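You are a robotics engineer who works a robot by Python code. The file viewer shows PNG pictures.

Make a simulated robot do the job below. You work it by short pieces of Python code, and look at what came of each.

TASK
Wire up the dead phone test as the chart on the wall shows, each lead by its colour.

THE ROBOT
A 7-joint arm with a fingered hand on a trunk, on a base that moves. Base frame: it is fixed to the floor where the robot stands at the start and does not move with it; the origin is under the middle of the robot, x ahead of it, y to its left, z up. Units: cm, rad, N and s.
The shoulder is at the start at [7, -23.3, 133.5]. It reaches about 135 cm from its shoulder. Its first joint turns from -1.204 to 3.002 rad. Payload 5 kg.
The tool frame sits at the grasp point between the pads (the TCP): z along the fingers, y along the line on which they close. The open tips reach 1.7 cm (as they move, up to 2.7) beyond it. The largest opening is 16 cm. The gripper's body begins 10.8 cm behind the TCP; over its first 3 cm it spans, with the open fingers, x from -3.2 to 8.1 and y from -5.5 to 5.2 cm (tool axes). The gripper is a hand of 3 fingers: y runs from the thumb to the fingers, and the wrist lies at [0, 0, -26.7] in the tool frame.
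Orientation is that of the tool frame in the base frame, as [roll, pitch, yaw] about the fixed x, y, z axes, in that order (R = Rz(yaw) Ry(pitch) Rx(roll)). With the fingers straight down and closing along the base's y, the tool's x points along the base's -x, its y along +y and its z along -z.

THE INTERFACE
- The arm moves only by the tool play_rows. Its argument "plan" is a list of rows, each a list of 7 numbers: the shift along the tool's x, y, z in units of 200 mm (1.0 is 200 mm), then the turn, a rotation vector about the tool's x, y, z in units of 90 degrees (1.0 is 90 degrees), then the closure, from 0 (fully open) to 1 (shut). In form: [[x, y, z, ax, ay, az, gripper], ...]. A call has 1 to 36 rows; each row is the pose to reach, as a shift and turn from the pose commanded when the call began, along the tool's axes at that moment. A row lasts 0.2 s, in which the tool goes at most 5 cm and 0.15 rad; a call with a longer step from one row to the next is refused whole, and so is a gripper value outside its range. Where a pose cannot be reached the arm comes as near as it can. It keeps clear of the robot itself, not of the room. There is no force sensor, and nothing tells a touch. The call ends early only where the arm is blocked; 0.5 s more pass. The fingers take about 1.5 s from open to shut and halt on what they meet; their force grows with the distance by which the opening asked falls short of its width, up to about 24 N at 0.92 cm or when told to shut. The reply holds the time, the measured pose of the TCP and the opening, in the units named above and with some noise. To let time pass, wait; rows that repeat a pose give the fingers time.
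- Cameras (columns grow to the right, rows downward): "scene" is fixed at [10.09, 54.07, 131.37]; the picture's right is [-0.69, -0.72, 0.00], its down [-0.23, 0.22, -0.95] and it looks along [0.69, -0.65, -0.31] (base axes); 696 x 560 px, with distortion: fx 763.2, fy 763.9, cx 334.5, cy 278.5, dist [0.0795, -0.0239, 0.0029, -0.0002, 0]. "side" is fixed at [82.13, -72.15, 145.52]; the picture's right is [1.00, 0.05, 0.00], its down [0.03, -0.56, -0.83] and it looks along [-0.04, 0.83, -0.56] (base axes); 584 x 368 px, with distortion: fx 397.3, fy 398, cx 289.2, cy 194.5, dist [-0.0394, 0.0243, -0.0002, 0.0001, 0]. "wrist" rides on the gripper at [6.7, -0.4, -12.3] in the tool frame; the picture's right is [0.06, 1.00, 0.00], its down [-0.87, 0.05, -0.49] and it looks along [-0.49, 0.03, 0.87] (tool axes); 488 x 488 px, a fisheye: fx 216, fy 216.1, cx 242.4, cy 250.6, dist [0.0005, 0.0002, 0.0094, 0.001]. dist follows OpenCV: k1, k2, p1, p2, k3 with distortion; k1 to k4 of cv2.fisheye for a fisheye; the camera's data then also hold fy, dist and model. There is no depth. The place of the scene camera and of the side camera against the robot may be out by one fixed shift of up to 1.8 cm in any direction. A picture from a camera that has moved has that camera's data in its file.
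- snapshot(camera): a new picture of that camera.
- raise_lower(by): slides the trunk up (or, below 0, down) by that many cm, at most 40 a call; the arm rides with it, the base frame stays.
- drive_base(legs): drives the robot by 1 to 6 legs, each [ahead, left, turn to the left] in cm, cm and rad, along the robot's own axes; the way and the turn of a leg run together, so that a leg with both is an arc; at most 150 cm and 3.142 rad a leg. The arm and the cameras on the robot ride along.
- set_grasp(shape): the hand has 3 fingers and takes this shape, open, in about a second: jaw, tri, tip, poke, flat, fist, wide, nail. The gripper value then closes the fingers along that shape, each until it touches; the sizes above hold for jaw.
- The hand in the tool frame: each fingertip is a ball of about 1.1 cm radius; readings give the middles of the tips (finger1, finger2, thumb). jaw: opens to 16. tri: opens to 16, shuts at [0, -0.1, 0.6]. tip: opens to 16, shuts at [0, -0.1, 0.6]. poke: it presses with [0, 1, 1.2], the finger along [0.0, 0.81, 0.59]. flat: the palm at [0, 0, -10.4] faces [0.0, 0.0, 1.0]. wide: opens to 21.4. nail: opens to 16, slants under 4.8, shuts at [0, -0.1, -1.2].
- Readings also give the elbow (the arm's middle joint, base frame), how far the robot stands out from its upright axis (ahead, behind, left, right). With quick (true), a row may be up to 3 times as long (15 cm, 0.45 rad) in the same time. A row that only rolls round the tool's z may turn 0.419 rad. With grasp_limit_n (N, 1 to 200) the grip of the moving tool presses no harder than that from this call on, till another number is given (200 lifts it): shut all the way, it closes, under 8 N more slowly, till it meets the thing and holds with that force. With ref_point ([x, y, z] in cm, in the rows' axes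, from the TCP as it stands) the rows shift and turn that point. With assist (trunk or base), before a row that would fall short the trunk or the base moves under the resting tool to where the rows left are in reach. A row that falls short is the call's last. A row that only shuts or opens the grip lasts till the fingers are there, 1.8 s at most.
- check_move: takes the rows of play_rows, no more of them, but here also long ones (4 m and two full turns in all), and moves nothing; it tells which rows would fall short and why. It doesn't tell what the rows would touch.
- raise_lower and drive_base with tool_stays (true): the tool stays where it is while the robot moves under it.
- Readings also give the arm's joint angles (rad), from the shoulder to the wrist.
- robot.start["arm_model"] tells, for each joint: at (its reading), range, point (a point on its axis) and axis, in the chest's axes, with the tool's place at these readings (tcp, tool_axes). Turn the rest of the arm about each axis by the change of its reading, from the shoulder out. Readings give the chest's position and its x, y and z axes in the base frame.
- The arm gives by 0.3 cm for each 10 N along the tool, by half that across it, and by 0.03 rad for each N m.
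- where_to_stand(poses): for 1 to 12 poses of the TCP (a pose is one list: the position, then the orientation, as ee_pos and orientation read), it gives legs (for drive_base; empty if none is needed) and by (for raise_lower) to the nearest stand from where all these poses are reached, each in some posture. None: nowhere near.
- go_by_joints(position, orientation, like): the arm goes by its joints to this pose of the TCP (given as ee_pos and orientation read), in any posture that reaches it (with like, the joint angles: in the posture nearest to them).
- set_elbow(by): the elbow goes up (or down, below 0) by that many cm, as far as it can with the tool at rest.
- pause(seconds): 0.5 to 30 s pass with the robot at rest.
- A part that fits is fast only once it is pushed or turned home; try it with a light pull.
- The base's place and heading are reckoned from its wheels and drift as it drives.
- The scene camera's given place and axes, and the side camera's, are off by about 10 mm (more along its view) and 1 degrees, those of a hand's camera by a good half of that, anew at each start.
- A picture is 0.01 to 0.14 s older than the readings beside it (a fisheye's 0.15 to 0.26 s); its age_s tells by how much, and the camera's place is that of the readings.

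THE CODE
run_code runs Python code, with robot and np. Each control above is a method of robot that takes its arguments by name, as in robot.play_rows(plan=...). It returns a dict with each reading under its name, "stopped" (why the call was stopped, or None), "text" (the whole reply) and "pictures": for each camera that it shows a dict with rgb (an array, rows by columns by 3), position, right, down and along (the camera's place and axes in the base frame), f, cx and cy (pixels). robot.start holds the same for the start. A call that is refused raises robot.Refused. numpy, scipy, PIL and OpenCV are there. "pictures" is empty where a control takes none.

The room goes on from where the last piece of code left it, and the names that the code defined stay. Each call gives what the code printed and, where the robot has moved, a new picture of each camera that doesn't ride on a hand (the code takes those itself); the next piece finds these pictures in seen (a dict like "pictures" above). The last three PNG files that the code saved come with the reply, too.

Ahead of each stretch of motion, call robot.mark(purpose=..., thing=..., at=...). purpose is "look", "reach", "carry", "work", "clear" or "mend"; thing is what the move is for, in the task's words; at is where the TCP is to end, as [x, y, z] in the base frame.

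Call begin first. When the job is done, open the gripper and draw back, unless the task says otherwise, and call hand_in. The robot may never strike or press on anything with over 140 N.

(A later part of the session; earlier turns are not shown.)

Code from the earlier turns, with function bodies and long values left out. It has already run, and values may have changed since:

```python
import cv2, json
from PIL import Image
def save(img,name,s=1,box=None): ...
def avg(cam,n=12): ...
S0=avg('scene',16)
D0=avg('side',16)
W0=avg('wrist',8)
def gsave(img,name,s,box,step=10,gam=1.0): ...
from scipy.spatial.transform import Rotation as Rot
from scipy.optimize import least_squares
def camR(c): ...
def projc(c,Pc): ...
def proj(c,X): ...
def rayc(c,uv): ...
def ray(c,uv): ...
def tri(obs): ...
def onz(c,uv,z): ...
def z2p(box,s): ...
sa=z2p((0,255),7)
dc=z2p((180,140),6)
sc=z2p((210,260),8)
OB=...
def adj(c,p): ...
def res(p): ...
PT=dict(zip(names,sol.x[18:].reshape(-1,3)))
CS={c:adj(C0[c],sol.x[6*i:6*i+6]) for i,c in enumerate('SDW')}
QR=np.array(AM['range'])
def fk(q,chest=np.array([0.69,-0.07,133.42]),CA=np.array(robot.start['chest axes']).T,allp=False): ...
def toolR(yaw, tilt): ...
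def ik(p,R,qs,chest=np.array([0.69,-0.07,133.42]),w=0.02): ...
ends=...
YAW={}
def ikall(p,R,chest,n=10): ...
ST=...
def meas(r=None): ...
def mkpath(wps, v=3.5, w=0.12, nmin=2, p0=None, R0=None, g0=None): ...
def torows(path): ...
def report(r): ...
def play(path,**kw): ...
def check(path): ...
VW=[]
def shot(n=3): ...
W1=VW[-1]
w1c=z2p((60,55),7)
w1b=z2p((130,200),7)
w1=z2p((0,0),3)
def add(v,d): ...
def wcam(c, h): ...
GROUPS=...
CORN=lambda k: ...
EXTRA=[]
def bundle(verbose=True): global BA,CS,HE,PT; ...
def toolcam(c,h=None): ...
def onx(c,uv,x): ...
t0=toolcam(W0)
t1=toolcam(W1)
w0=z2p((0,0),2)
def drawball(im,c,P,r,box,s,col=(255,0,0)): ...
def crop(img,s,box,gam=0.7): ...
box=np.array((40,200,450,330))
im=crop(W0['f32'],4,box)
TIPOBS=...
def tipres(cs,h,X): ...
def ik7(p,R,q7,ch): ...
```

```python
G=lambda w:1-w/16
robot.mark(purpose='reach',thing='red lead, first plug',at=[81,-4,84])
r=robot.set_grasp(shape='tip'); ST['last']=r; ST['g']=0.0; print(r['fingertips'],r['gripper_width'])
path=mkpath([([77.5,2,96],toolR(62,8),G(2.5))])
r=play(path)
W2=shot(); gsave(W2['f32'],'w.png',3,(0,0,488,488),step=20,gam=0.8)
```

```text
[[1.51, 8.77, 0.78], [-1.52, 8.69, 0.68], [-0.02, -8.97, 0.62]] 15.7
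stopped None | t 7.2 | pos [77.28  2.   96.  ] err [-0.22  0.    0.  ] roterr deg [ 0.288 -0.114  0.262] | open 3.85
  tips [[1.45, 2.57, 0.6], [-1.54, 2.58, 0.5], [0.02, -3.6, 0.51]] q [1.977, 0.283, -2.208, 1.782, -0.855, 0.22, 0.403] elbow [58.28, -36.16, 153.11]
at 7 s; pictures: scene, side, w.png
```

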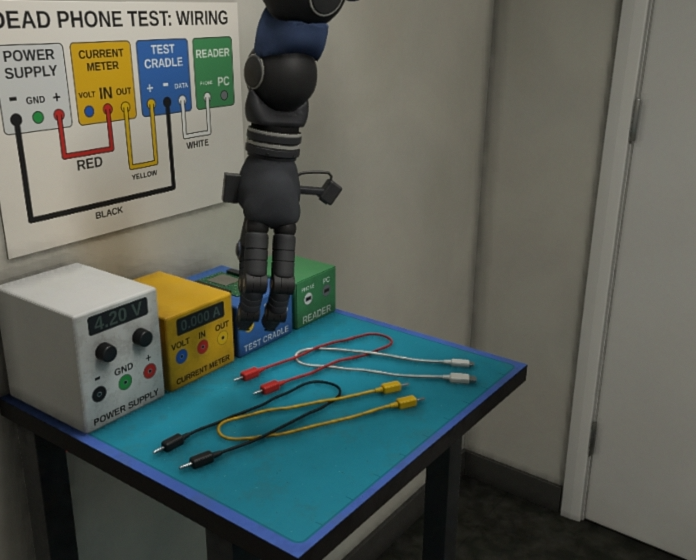

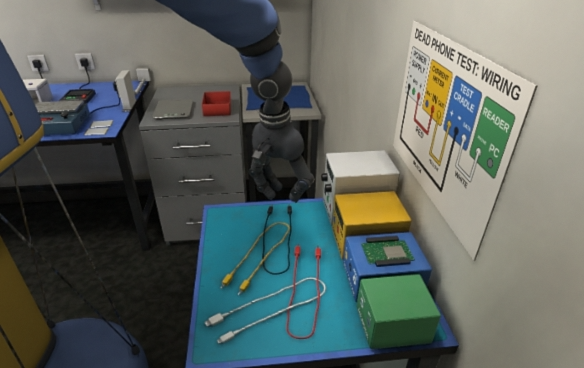

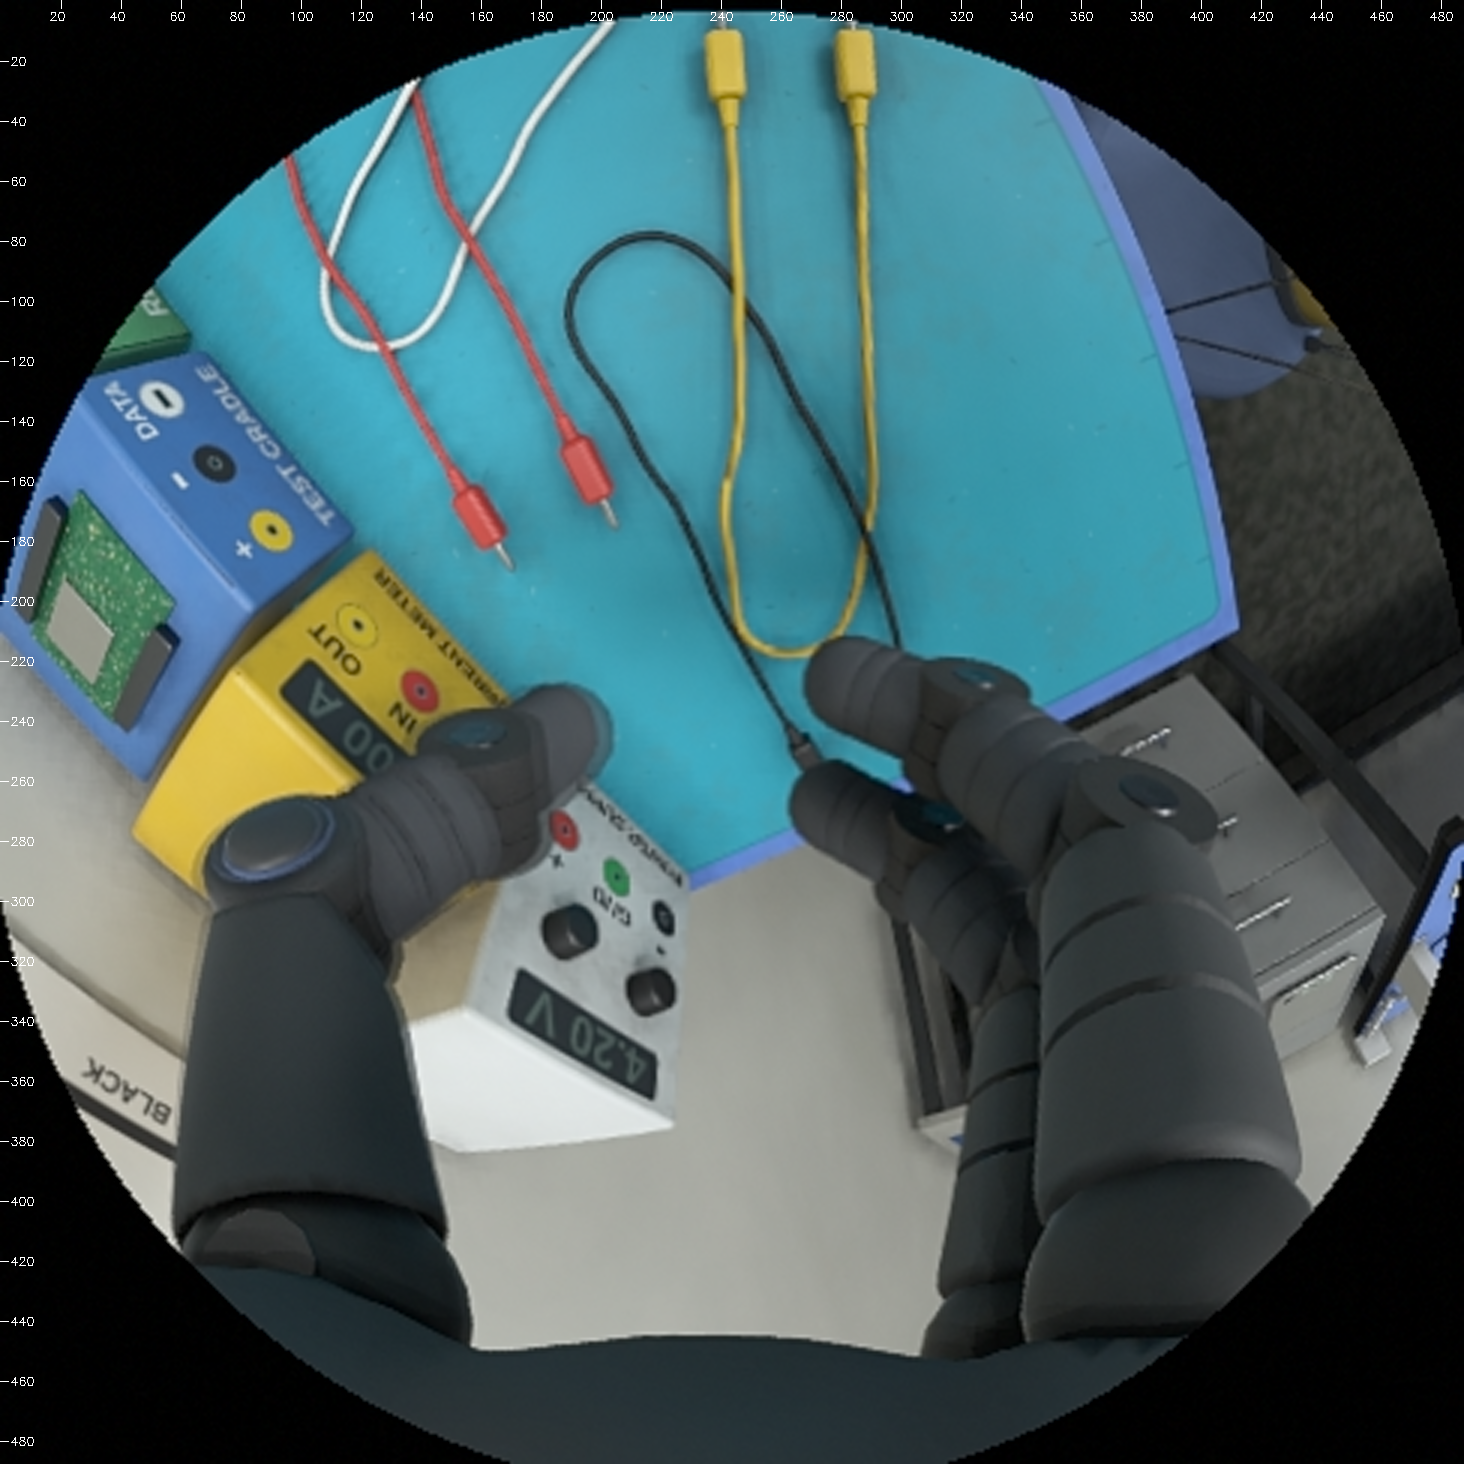

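```python
# the tool's pose from the wrist camera's given place (fixed mount)
MP=np.mean([c['Rt'].T@(np.array(c['position'])-c['tcp']) for c in VW[:2]],0); MR=Rot.from_matrix([c['Rt'].T@camR(c) for c in VW[:2]]).mean().as_matrix()
for c in VW: print(c['Rt'].T@(np.array(c['position'])-c['tcp']), np.degrees(Rot.from_matrix(c['Rt'].T@camR(c)@MR.T).as_rotvec()))
def shot(n=4,keep=True):
    ps=[robot.snapshot(camera='wrist')['pictures']['wrist'] for i in range(n)]
    c=dict(ps[-1]); c['f32']=np.mean([p['rgb'].astype(np.float32) for p in ps],0)
    c['position']=np.mean([p['position'] for p in ps],0); R=Rot.from_matrix([camR(p) for p in ps]).mean().as_matrix(); c['right'],c['down'],c['along']=R.T
    c['Rt']=R@MR.T; c['tcp']=c['position']-c['Rt']@MP; c['tips']=np.array(ST['last']['fingertips']); c['spread']=np.std([p['position'] for p in ps],0)
    if keep: VW.append(c)
    return c
VW.pop(); W2=shot(6); print(W2['tcp'],W2['spread'],np.degrees(Rot.from_matrix(W2['Rt']@ST['R'].T).as_rotvec()))
gsave(W2['f32'],'a.png',6,(30,100,250,350),step=10,gam=0.8)
gsave(W2['f32'],'b.png',4,(50,190,440,340),step=10,gam=0.6)
D2=avg('side',4); gsave(D2['f32'],'c.png',8,(230,90,340,220),step=10,gam=0.7)
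```

```text
[  6.695  -0.343 -12.366] [-0.085 -0.072  0.002]
[  6.637  -0.337 -12.378] [ 0.085  0.072 -0.002]
[  6.54   -0.417 -12.395] [0.171 0.149 0.022]
[77.427  2.027 96.018] [0. 0. 0.] [ 0.079 -0.191  0.216]
at 7 s; pictures: a.png, b.png, c.png
```

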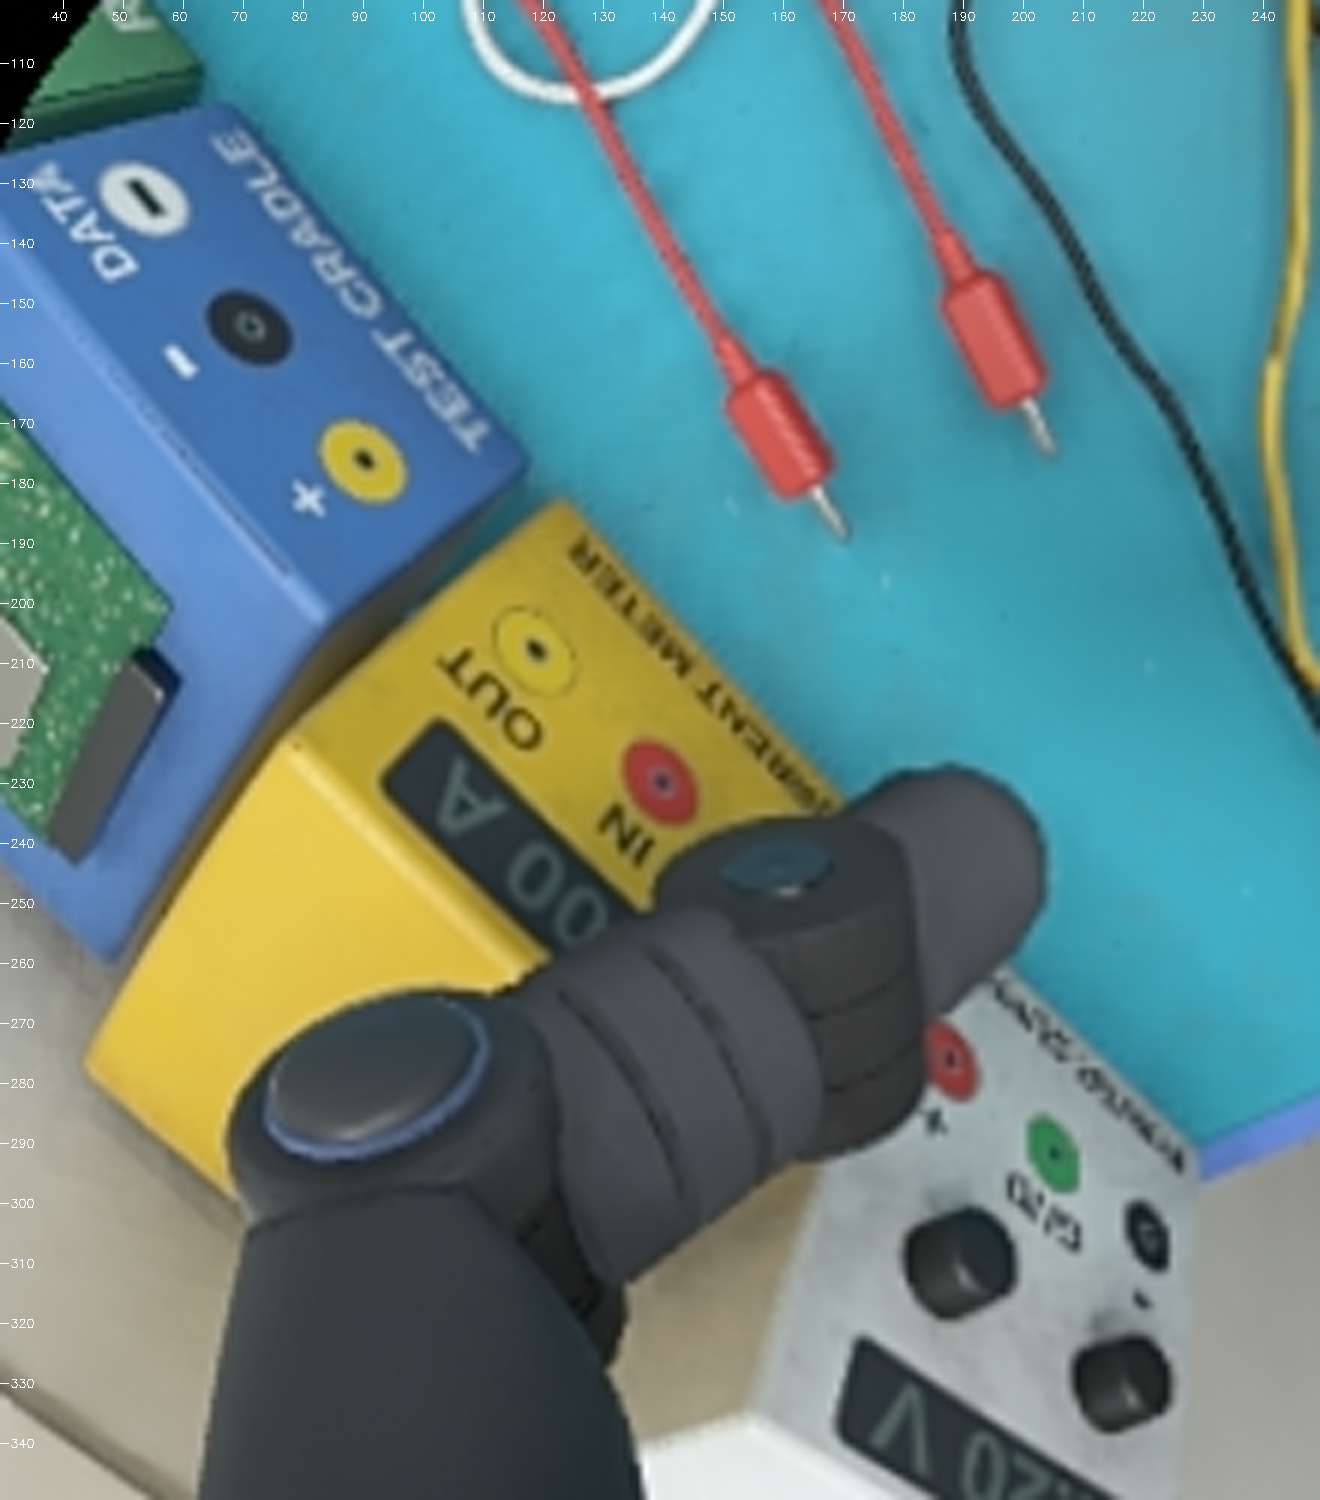

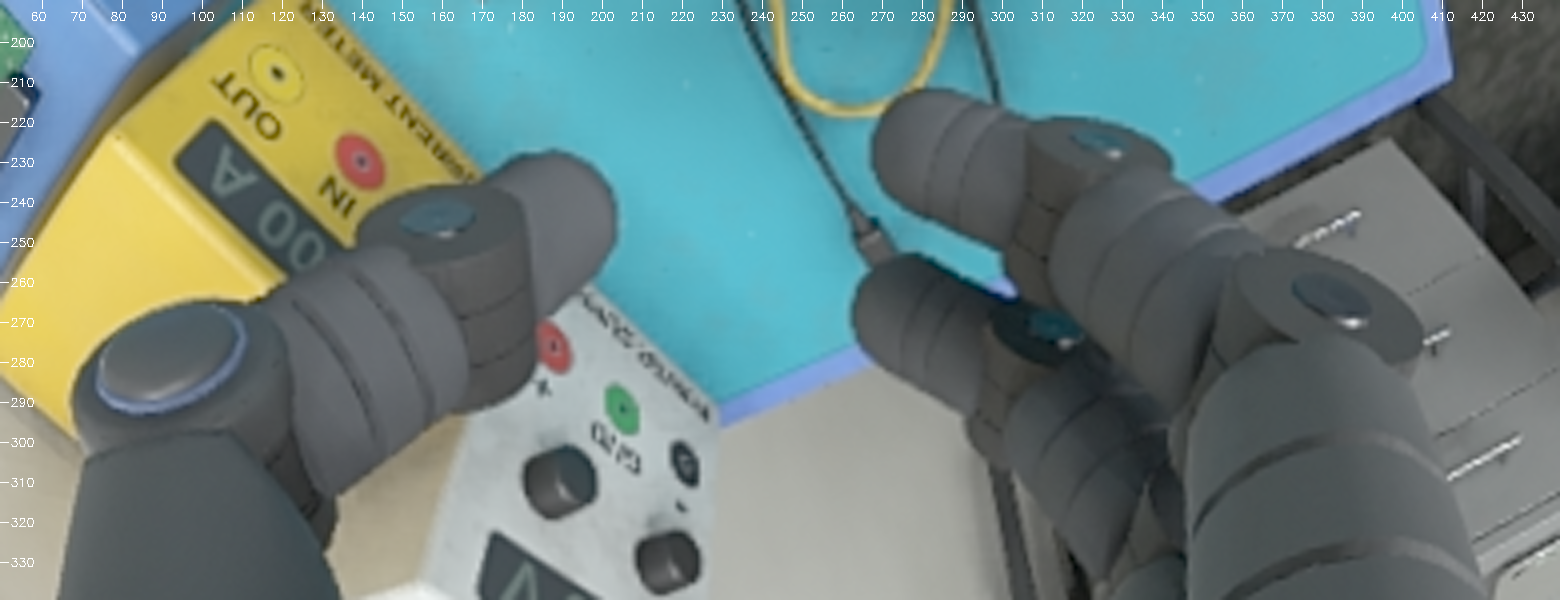

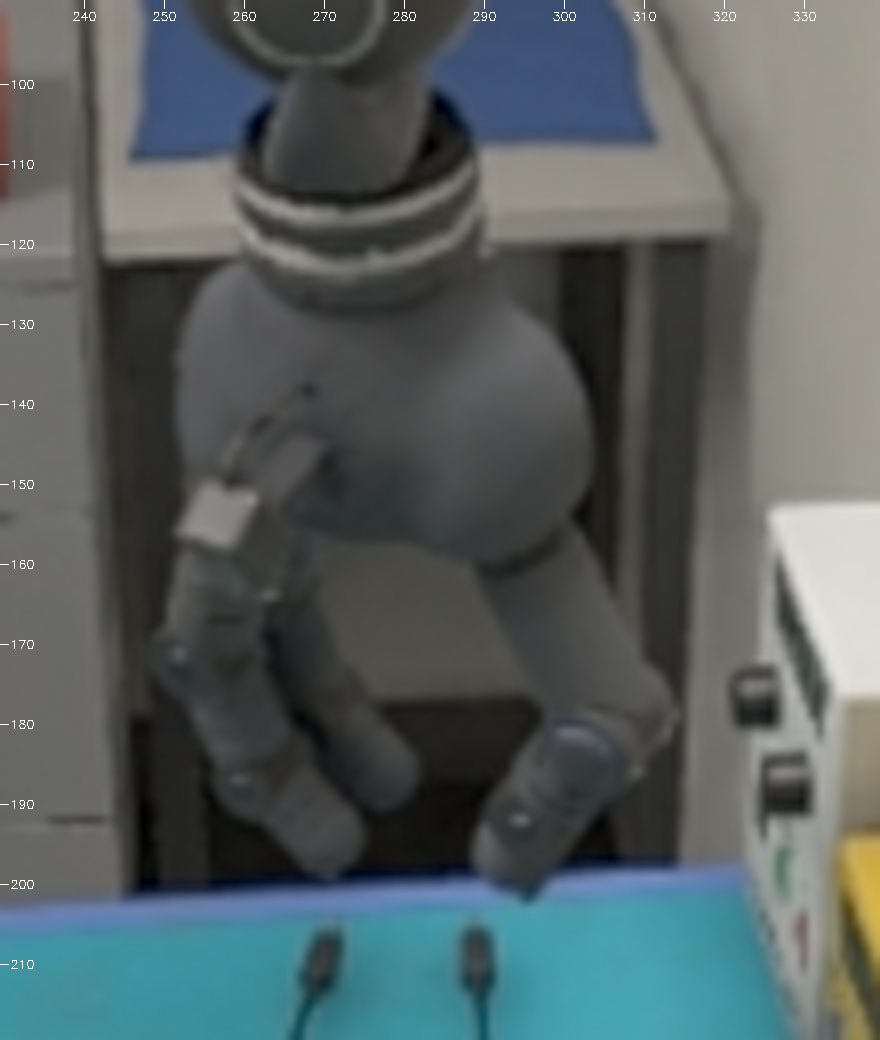

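```python
w2a=z2p((30,100),6); w2b=z2p((50,190),4); w2=z2p((0,0),3)
add(2,{'crD':w2a(145,199),'cr-':w2a(250,327),'cr+':w2a(364,460),'cmO':w2a(537,651),'cmI':w2a(661,782),'ps+':w2a(950,1059),'psG':w2a(1054,1153),'ps-':w2a(1147,1236),
 'r1':w2a(780,433),'r2':w2a(993,338),'r1t':w2a(848,540),'r2t':w2a(1055,455),'y1':w2(726,63),'y2':w2(855,63),'tNL':w2(1239,628),'psTFL':w2(676,1125),'psTFR':w2a(752,1412),'cmTFR':w2a(290,740),'cmTBR':w2a(84,1064),'crTFL':w2a(324,615),'psTBR':w2(462,1152)})
VW[2]['tips']=np.array([[1.5,2.45,0.58],[-1.5,2.45,0.58],[0,-3.5,0.52]])
TIPOBS+= [(2,0,w2b(934,152)),(2,1,w2b(910,310))]
bundle(); print(tipres(CS,HE,None)*1.2)
t2=toolcam(W2)
for nm,c,uv,xs in [('thumb PIP',t2,w2b(172,357),(1.4,1.7)),('thumb DIP',t2,w2b(437,217),(1.2,1.4)),('thumb tip',t2,w2b(548,218),(0,)),('f1 PIP',t2,w2b(1333,296),(2.8,3.0)),('f1 DIP',t2,w2b(1098,142),(2.6,2.8))]:
    print(nm,[onx(c,uv,x) for x in xs])
t0=toolcam(W0); t1=toolcam(W1)
for nm,c,uv,xs in [('open thumb PIP',t0,w0(160,562),(1.4,1.7)),('open thumb DIP',t0,w0(192,487),(1.2,1.4)),('open f1 PIP',t0,w0(822,552),(2.8,3.0)),('open f1 DIP',t0,w0(775,474),(2.6,2.8)),
   ('nail thumb PIP',t1,w1(230,840),(1.4,1.7)),('nail thumb DIP',t1,w1b(100,320),(1.2,1.4)),('nail f1 PIP',t1,w1(1238,820),(2.8,3.0)),('nail f1 DIP',t1,w1b(1480,232),(2.6,2.8))]:
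    print(nm,[onx(c,uv,x) for x in xs])
```

```text
cost 245.34261530183747 n 382
[[ 0.744 -1.12  -1.216  1.022  1.442 -0.219]
 [-0.334 -0.264  0.503 -0.292 -0.336 -0.282]
 [-0.037  0.132  0.924  0.026 -0.231  0.31 ]
 [ 0.002  0.004  0.006 -0.016 -0.01   0.026]
 [ 0.    -0.002 -0.044  0.005  0.082  0.019]
 [-0.002 -0.001  0.034  0.054 -0.017 -0.03 ]]
HE sd [0.058 0.058 0.078 0.116 0.134 0.158]
tNL [54.619 15.35  81.904] [0.12 0.11 0.12] maxres (0.9, 'D')
tNR [ 62.139 -33.954  81.913] [0.25 0.39 0.17] maxres (0.9, '0')
psTFL [87.681 19.258 96.734] [0.11 0.1  0.11] maxres (0.6, '1')
psTFR [89.451  7.744 96.664] [0.12 0.09 0.11] maxres (0.9, '2')
psTBR [103.973  10.811  97.054] [0.41 0.22 0.16] maxres (52.1, '2')
psTBL [103.213  21.679  96.825] [0.28 0.19 0.14] maxres (0.6, 'D')
psBFL [87.785 19.284 81.921] [0.19 0.11 0.15] maxres (0.3, '1')
cmTFL [89.675  6.741 92.274] [0.24 0.17 0.17] maxres (1.2, '0')
cmTFR [91.365 -4.677 92.197] [0.17 0.1  0.15] maxres (0.8, 'D')
cmTBR [105.941  -2.455  92.209] [0.23 0.13 0.15] maxres (0.3, 'D')
rdTFL [ 93.398 -18.278  89.709] [0.22 0.2  0.15] maxres (0.2, 'D')
rdTFR [ 94.958 -28.066  89.684] [0.22 0.21 0.15] maxres (0.3, '1')
rdTBR [106.561 -26.199  89.696] [0.25 0.21 0.16] maxres (0.4, 'D')
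rdTBL [105.049 -16.453  89.692] [0.25 0.21 0.16] maxres (1.0, 'D')
rdBFR [ 94.959 -28.03   81.95 ] [0.23 0.22 0.15] maxres (0.8, 'D')
crTFL [91.562 -5.828 89.621] [0.18 0.11 0.16] maxres (1.3, '1')
crTFR [ 93.232 -17.15   89.746] [0.22 0.19 0.17] maxres (0.2, 'D')
ps- [87.927 17.163 86.306] [0.08 0.08 0.1 ] maxres (0.4, '1')
psG [88.475 13.483 86.31 ] [0.08 0.07 0.1 ] maxres (0.3, 'D')
ps+ [89.014  9.816 86.317] [0.08 0.07 0.1 ] maxres (0.4, 'D')
cmV [89.782  4.706 86.327] [0.1  0.08 0.11] maxres (0.9, 'D')
cmI [90.425  0.986 86.286] [0.09 0.07 0.11] maxres (0.5, 'D')
cr+ [91.769 -7.846 86.28 ] [0.11 0.09 0.12] maxres (0.1, 'S')
cr- [ 92.342 -11.508  86.281] [0.12 0.1  0.12] maxres (0.1, 'S')
rdP [ 93.837 -21.119  86.258] [0.16 0.14 0.13] maxres (0.3, 'D')
rdC [ 94.473 -25.608  86.284] [0.17 0.15 0.14] maxres (0.2, '1')
k1 [78.395 13.556 82.476] [0.11 0.08 0.13] maxres (0.3, 'D')
k2 [73.229 13.169 82.483] [0.1  0.08 0.13] maxres (0.5, '0')
r1 [85.818 -3.257 82.512] [0.1  0.09 0.13] maxres (0.3, 'D')
r2 [81.019 -2.807 82.487] [0.09 0.08 0.12] maxres (0.2, 'D')
y1 [ 70.053 -14.274  82.559] [0.09 0.12 0.12] maxres (0.8, 'D')
y2 [ 66.095 -12.771  82.539] [0.09 0.12 0.12] maxres (0.6, 'D')
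wA [ 65.659 -23.045  82.455] [0.16 0.21 0.17] maxres (0.5, '0')
wC [ 68.441 -26.915  82.402] [0.17 0.21 0.17] maxres (0.7, '0')
cmO [90.93  -2.656 86.308] [0.1  0.08 0.11] maxres (0.1, 'S')
crD [ 92.927 -15.196  86.26 ] [0.14 0.11 0.12] maxres (0.8, 'D')
k1t [78.058 16.19  82.49 ] [0.12 0.09 0.13] maxres (0.1, 'S')
k2t [73.498 15.798 82.531] [0.11 0.09 0.13] maxres (0.1, 'S')
r1t [85.83  -0.611 82.494] [0.11 0.09 0.13] maxres (0.3, 'S')
r2t [81.115 -0.167 82.467] [0.09 0.08 0.12] maxres (0.2, 'S')
y1t [ 69.118 -16.699  82.484] [0.12 0.16 0.13] maxres (0.3, 'S')
knL [86.845 15.9   91.452] [0.1  0.07 0.1 ] maxres (0.5, 'D')
knR [87.511 10.82  91.455] [0.12 0.09 0.11] maxres (0.2, 'D')
[ 2.564 -0.19   1.257 -0.759  2.036 -0.529 -1.319  0.076 -1.328  0.196 -0.751  0.177 -1.855  0.447 -2.108  1.44 ]
thumb PIP [array([ 1.4  , -6.382, -5.354]), array([ 1.7  , -6.028, -5.704])]
thumb DIP [array([ 1.2  , -4.449, -1.625]), array([ 1.4  , -4.292, -1.987])]
thumb tip [array([ 0.   , -3.488,  0.685])]
f1 PIP [array([ 2.8  ,  5.678, -5.226]), array([ 3.   ,  5.37 , -5.551])]
f1 DIP [array([ 2.6  ,  4.424, -1.163]), array([ 2.8  ,  4.194, -1.673])]
open thumb PIP [array([ 1.4  , -7.028, -5.557]), array([ 1.7  , -6.639, -5.892])]
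open thumb DIP [array([ 1.2  , -8.644, -1.834]), array([ 1.4  , -8.335, -2.186])]
open f1 PIP [array([ 2.8  ,  6.726, -6.048]), array([ 3.   ,  6.366, -6.327])]
open f1 DIP [array([ 2.6  ,  8.369, -1.908]), array([ 2.8  ,  7.946, -2.378])]
nail thumb PIP [array([ 1.4  , -7.217, -5.592]), array([ 1.7  , -6.813, -5.93 ])]
nail thumb DIP [array([ 1.2  , -5.255, -1.901]), array([ 1.4  , -5.068, -2.255])]
nail f1 PIP [array([ 2.8  ,  6.901, -5.904]), array([ 3.   ,  6.527, -6.196])]
nail f1 DIP [array([ 2.6  ,  5.064, -2.05 ]), array([ 2.8  ,  4.801, -2.521])]
at 7 s; pictures: none, as the robot has not moved
```

```python
OB['psTBL'][2]=OB['psTBR'].pop(2); TIPOBS=TIPOBS[:6]
bundle(False); print(BA.cost,HE*[1,1,1,57.3,57.3,57.3]); 
for k in ['r1','r1t','r2','r2t','cmI','ps+','psBFL','tNL']: print(k,PT[k])
def hd(v): return np.degrees(np.arctan2(v[1],v[0]))
def uv3(h): return np.array([np.cos(np.radians(h)),np.sin(np.radians(h)),0])
def grasp_pose(center,heading,ztcp,back=0.9,psi=16,lean=2):
    R=Rot.from_rotvec(-np.radians(lean)*uv3(heading+90)).as_matrix()@toolR(heading+psi,0)
    pc=np.array(center,float)-back*uv3(heading)
    p=pc-R@np.array([-0.77,0,0.55]); p[2]=ztcp
    return p,R
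h=hd(PT['r2t']-PT['r2']); p,R=grasp_pose(PT['r2'],h,86.6); print(h,p,R[:,2])
r=play(mkpath([(p,R,G(2.3))],v=3))
```

```text
37.35142244689534 [-0.012  0.206  0.911  0.104 -0.212  0.324]
r1 [85.788 -3.266 82.5  ]
r1t [85.799 -0.616 82.483]
r2 [80.982 -2.813 82.476]
r2t [81.078 -0.169 82.455]
cmI [90.401  0.983 86.278]
ps+ [88.987  9.824 86.305]
psBFL [87.768 19.293 81.897]
tNL [54.571 15.377 81.876]
87.92339639054453 [81.134 -4.478 86.6  ] [ 0.001  0.035 -0.999]
stopped None | t 9.7 | pos [81.19 -4.34 86.63] err [0.056 0.138 0.03 ] roterr deg [ 0.011  0.064 -0.191] | open 2.18
  tips [[1.51, 2.18, 0.63], [-1.49, 2.17, 0.59], [0.0, -2.3, 0.45]] q [1.81, 0.298, -2.201, 1.602, -0.974, 0.215, -0.511] elbow [60.31, -36.71, 144.43]
at 10 s; pictures: scene, side
```

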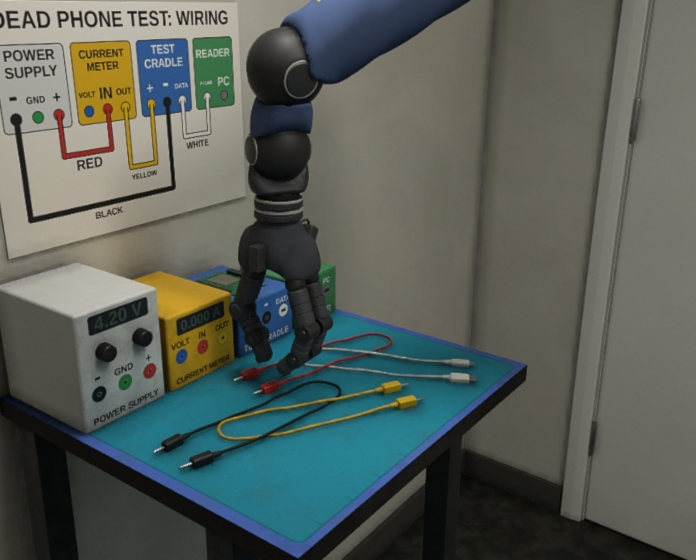

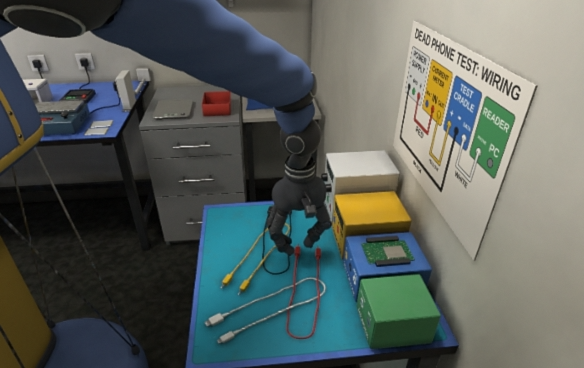

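```python
W3=shot(); print(W3['tcp'],np.degrees(Rot.from_matrix(W3['Rt']@ST['R'].T).as_rotvec()))
gsave(W3['f32'],'a.png',3,(0,0,488,488),step=20,gam=0.8)
gsave(W3['f32'],'b.png',8,(150,150,340,310),step=10,gam=0.8)
```

```text
[81.24  -4.469 86.655] [-0.178  0.007 -0.087]
at 10 s; pictures: a.png, b.png
```

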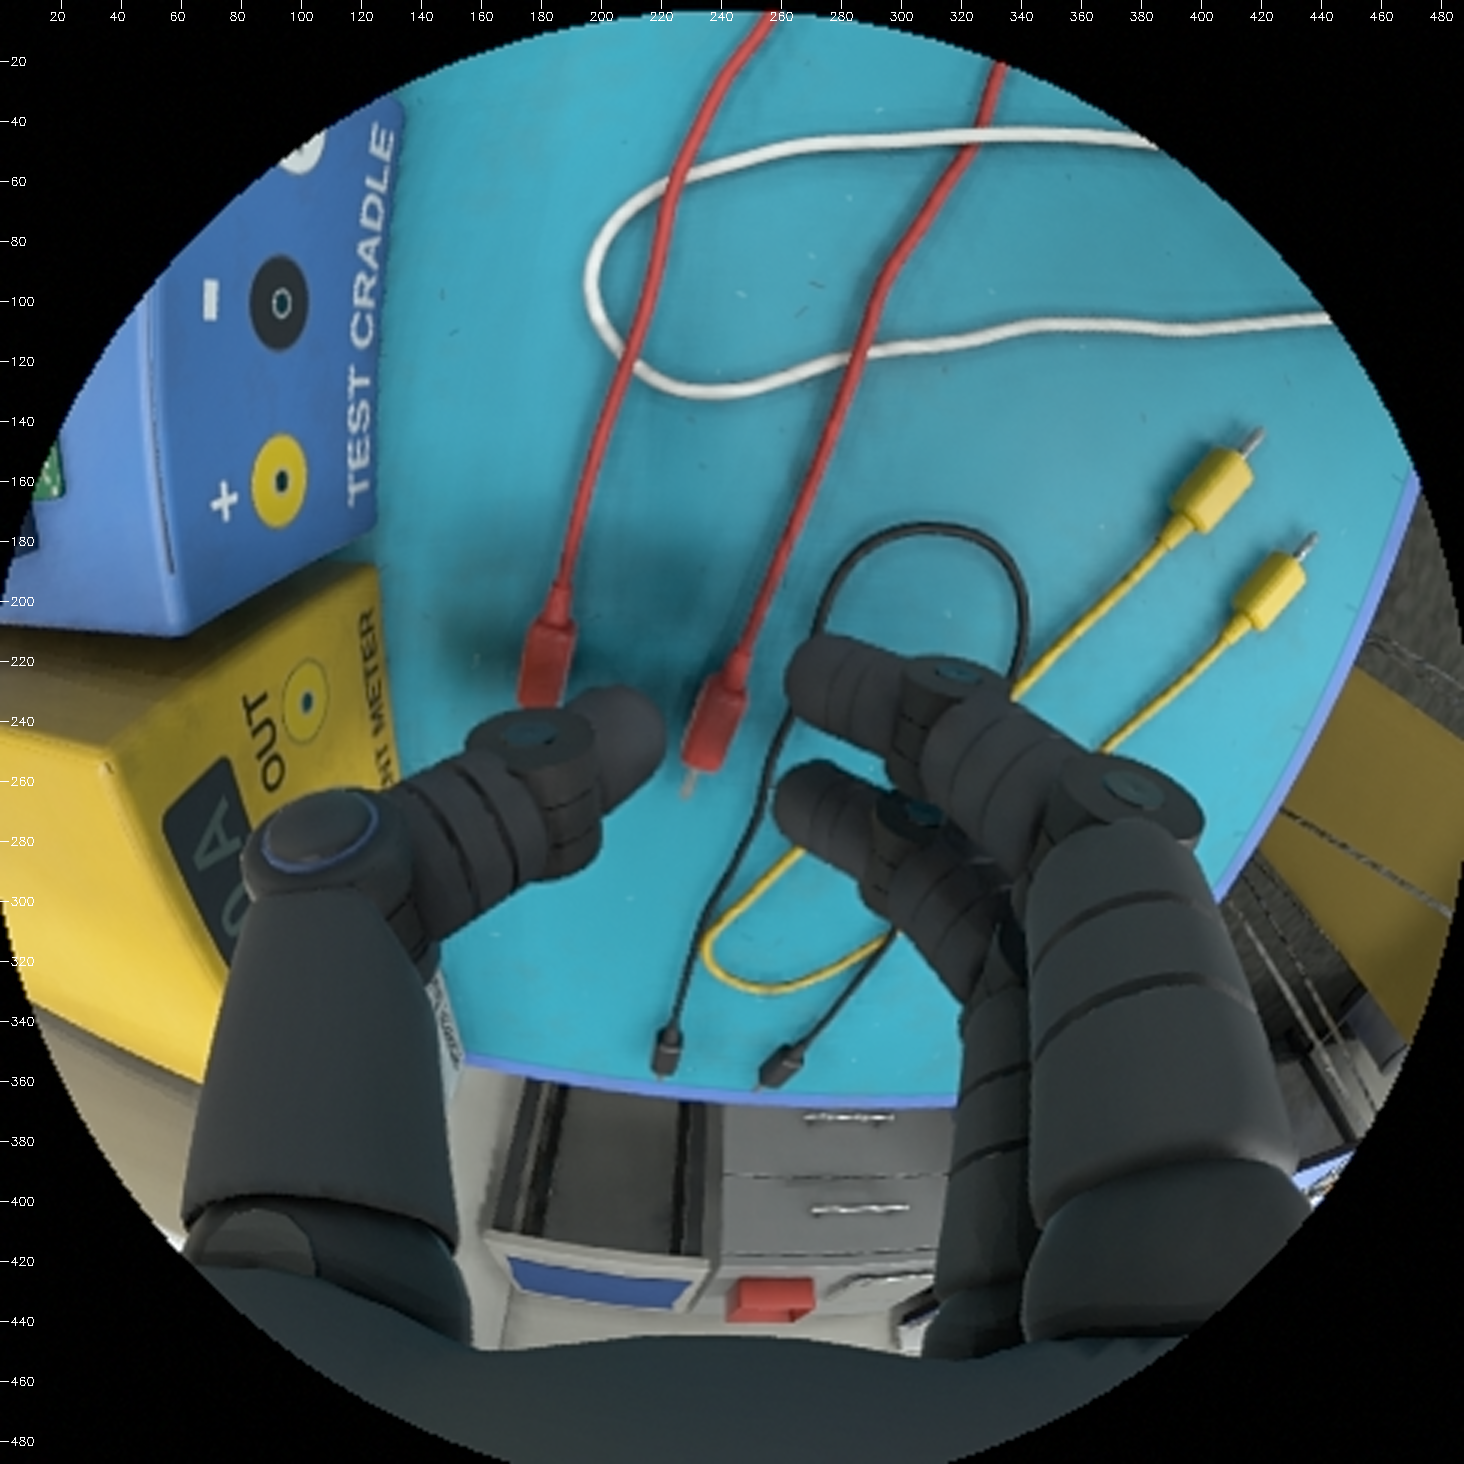

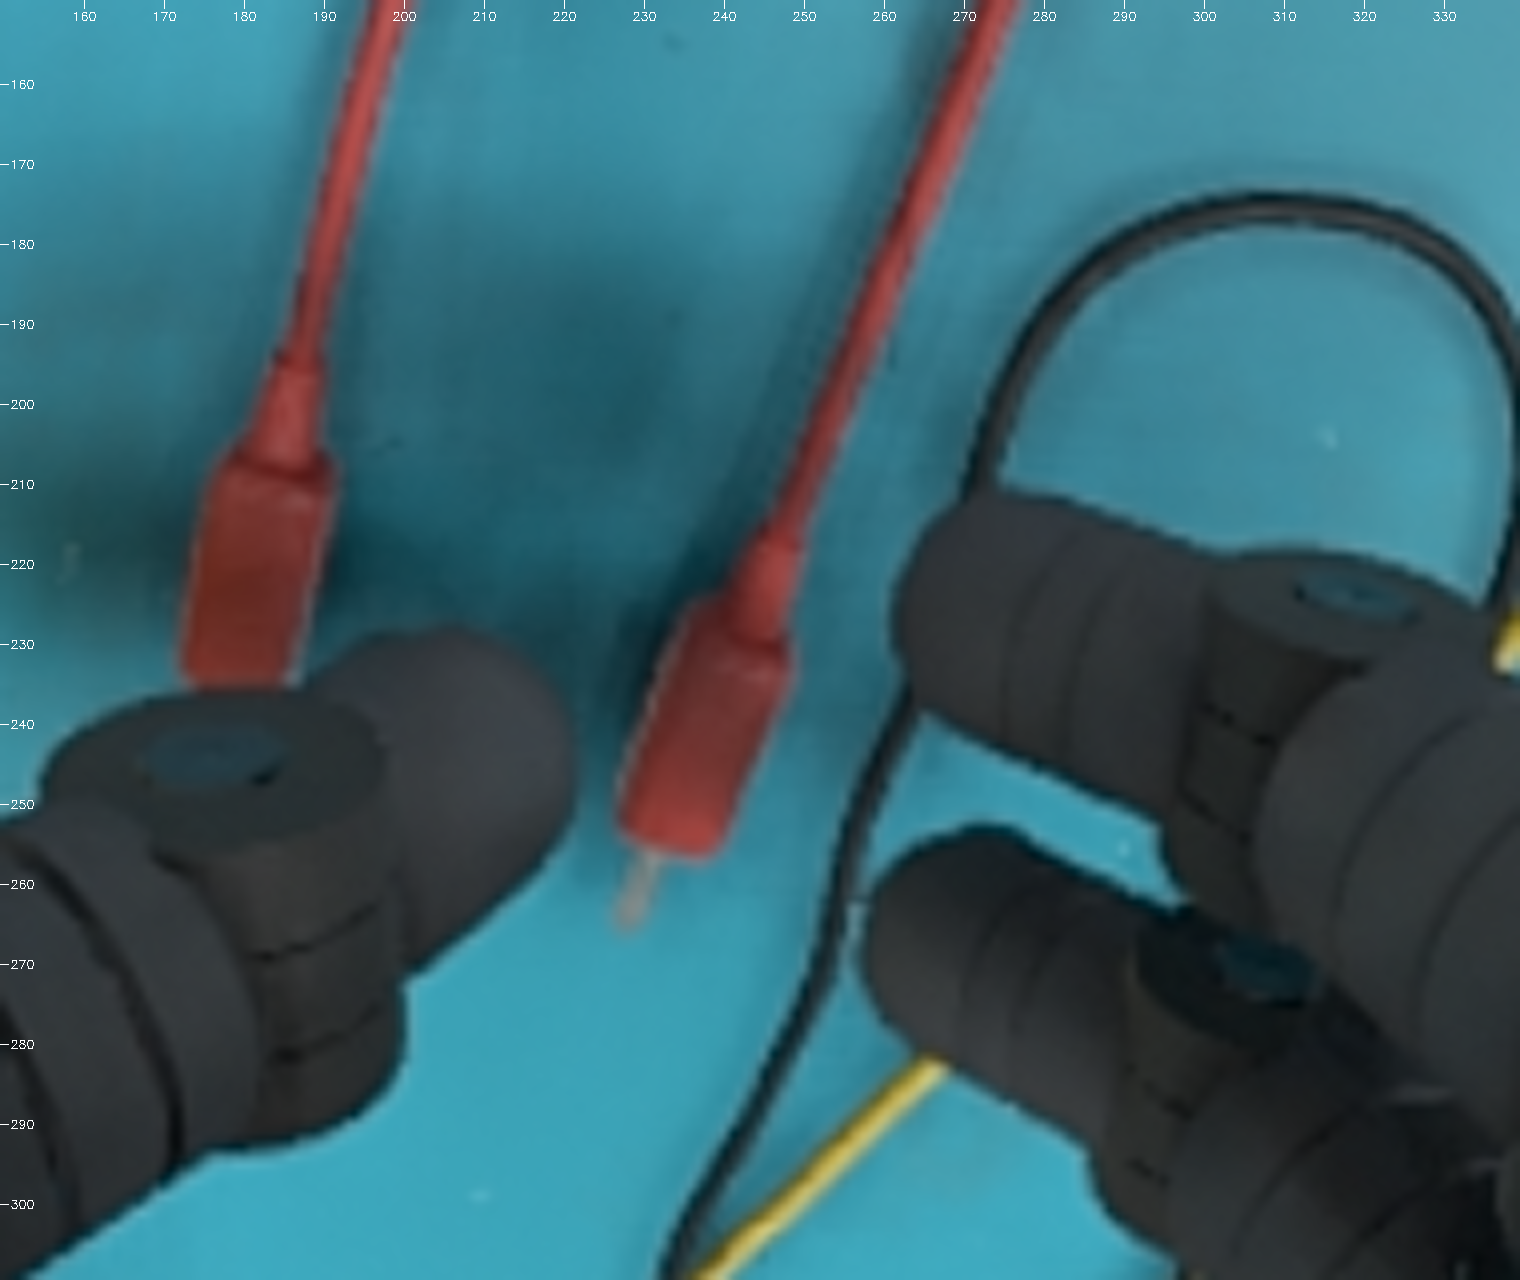

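```python
w3b=z2p((150,150),8); w3=z2p((0,0),3)
add(3,{'cr-':w3(281,302),'cr+':w3(281,481),'cmO':w3(307,703),'r2':w3b(706,727),'r2t':w3b(624,930),'y1':w3(1211,489),'y2':w3(1269,591),'y1t':w3(1262,429),'k1':w3(667,1053),'k2':w3(781,1066),'crTFL':w3(176,630),'cmTFR':w3(105,762)})
TIPOBS+=[(3,0,w3b(1008,607)),(3,1,w3b(968,938)),(3,2,w3b(452,757))]
bundle(False); print(BA.cost,HE*[1,1,1,57.3,57.3,57.3],tipres(CS,HE,None)*1.2); print(BA.x[18:42].reshape(-1,6)*[1,1,1,57.3,57.3,57.3])
for k in ['r1','r1t','r2','r2t','cmI','ps+','psBFL','tNL']: print(k,PT[k],max((round(float(np.abs(proj(CS[c],PT[k])[0]-uv).max()),1),str(c)) for c,uv in OB[k].items()))
_d=np.random.default_rng(1).normal(size=(70,3)); _d/=np.linalg.norm(_d,axis=1)[:,None]; SPH=np.vstack([_d,-_d,np.eye(3),-np.eye(3)])
def rbox(x0,x1,w,h,r):
    c=np.array([[x,y,z] for x in(x0+r,x1-r) for y in(-w/2+r,w/2-r) for z in(-h/2+r,h/2-r)]); return (c[:,None]+r*SPH[None]).reshape(-1,3)
def cone(x0,r0,x1,r1):
    t=np.linspace(0,2*np.pi,24,endpoint=False); return np.vstack([np.c_[np.full(24,x),r*np.cos(t),r*np.sin(t)] for x,r in((x0,r0),(x1,r1))])
def banana(L=2.5,W=1.25,H=1.15,pin=1.4,rr=0.25):
    # origin: middle of the body; x toward the pin
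    return [rbox(-L/2,L/2,W,H,rr),np.vstack([cone(L/2,0.17,L/2+pin-0.12,0.17),cone(L/2+pin,0.07,L/2+pin,0.07)]),cone(-L/2,0.33,-L/2-1.0,0.22)]
def plugR(h,pitch=0,roll=0): return Rot.from_euler('ZYX',[h,-pitch,roll],degrees=True).as_matrix()
def overlay(c,img,parts,p,R,s=10,half=35,gam=0.7,marks=(),ctr=None):
    u=proj(c,p if ctr is None else ctr)[0]; H_,W_=img.shape[:2]; x0=int(np.clip(u[0]-half,0,W_-2*half)); y0=int(np.clip(u[1]-half,0,H_-2*half)); box=np.array([x0,y0,x0+2*half,y0+2*half])
    im=crop(img,s,box,gam)
    for P in parts:
        uv=((proj(c,P@R.T+p)-box[:2]+0.5)*s-0.5).astype(np.float32); hull=cv2.convexHull(uv)
        cv2.polylines(im,[np.round(hull*16).astype(np.int32)],True,(255,255,0),1,cv2.LINE_AA,4)
    for m in marks:
        x,y=np.round((proj(c,m)[0]-box[:2]+0.5)*s-0.5).astype(int); cv2.drawMarker(im,(int(x),int(y)),(0,255,0),cv2.MARKER_CROSS,9,1)
    cv2.putText(im,'%d,%d x%d'%(x0,y0,s),(3,12),0,0.45,(255,255,255),1)
    return im
h=hd(PT['r2t']-PT['r2'])
ims=[overlay(CS[3],W3['f32'],banana(),PT['r2'],plugR(h),10,35),overlay(CS[2],W2['f32'],banana(),PT['r2'],plugR(h),14,25),overlay(CS['S'],S0['f32'],banana(),PT['r2'],plugR(h),14,25),overlay(CS[3],W3['f32'],banana(),PT['y1'],plugR(hd(PT['y1t']-PT['y1'])),14,25)]
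Image.fromarray(np.vstack([np.hstack(ims[:2]),np.hstack(ims[2:])])).save('a.png')
```

```text
48.04709792131845 [-0.006  0.146  0.829  0.008 -0.231  0.282] [ 1.766 -0.489  0.599 -1.317  2.044 -0.988 -2.336 -0.107 -2.222 -0.153 -0.305 -0.104  0.632  1.652 -0.187  0.91  -2.304  2.142]
[[-0.001  0.008  0.006  0.001  0.001  0.022]
 [ 0.001 -0.004 -0.048  0.003  0.082  0.009]
 [ 0.003 -0.009  0.018  0.025 -0.039 -0.031]
 [-0.003  0.005  0.015  0.017  0.022  0.005]]
r1 [85.864 -3.293 82.449] (0.3, 'D')
r1t [85.873 -0.634 82.434] (0.4, '1')
r2 [81.032 -2.868 82.409] (0.3, '3')
r2t [81.147 -0.181 82.406] (0.3, '2')
cmI [90.478  0.972 86.258] (0.6, 'D')
ps+ [89.051  9.838 86.295] (0.3, 'D')
psBFL [87.842 19.336 81.86 ] (0.4, '1')
tNL [54.509 15.388 81.835] (0.8, 'D')
at 10 s; pictures: a.png
```

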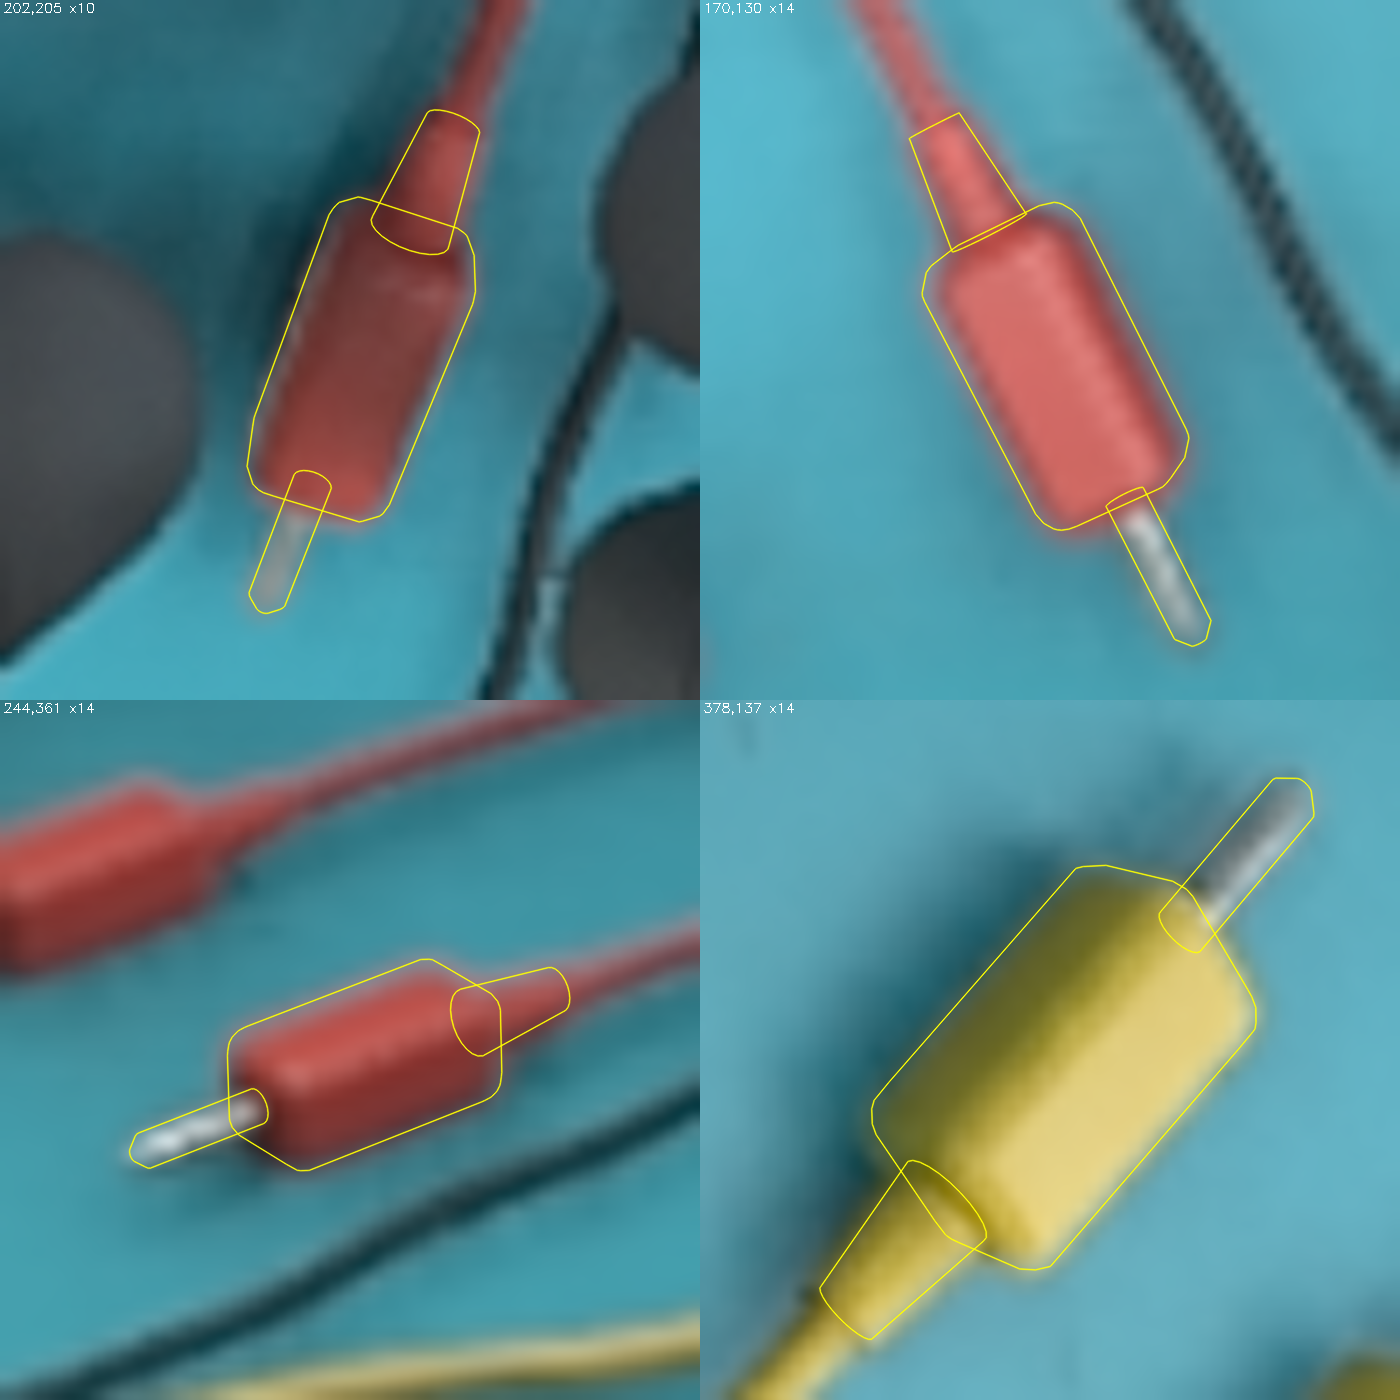

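```python
ZT=81.83
BAN=banana(2.4,1.17,1.17,1.48)
h=hd(PT['r2t']-PT['r2']); p,R=grasp_pose(PT['r2'],h,ZT+1.7,back=1.0,psi=16,lean=1); print(h,p)
p[:2]-=np.array([0.08,0.06])
robot.mark(purpose='reach',thing='red lead, first plug',at=[float(x) for x in p])
path=mkpath([(p,R,G(2.3))],v=1.2)
r=play(path+[(p,R,G(w)) for w in (2.3,1.7,1.2,0.8,0.45,0.25,0.25)],grasp_limit_n=15)
W4=shot(); print(W4['tcp'])
gsave(W4['f32'],'b.png',8,(170,180,320,320),step=10,gam=0.7)
S=avg('scene',4); gsave(S['f32'],'a.png',8,(210,320,340,420),step=10,gam=0.6)
```

```text
87.55493472343866 [81.17  -4.625 83.53 ]
stopped None | t 13.1 | pos [80.95 -4.84 83.79] err [-0.14  -0.155  0.26 ] roterr deg [ 0.092 -0.083  0.066] | open 0.94
  tips [[1.51, 1.14, 0.43], [-1.54, 1.47, 0.63], [0.01, -1.04, 0.29]] q [1.775, 0.286, -2.213, 1.581, -0.967, 0.188, -0.518] elbow [61.15, -35.94, 142.51]
[81.021 -4.617 83.836]
at 13 s; pictures: scene, side, b.png, a.png
```

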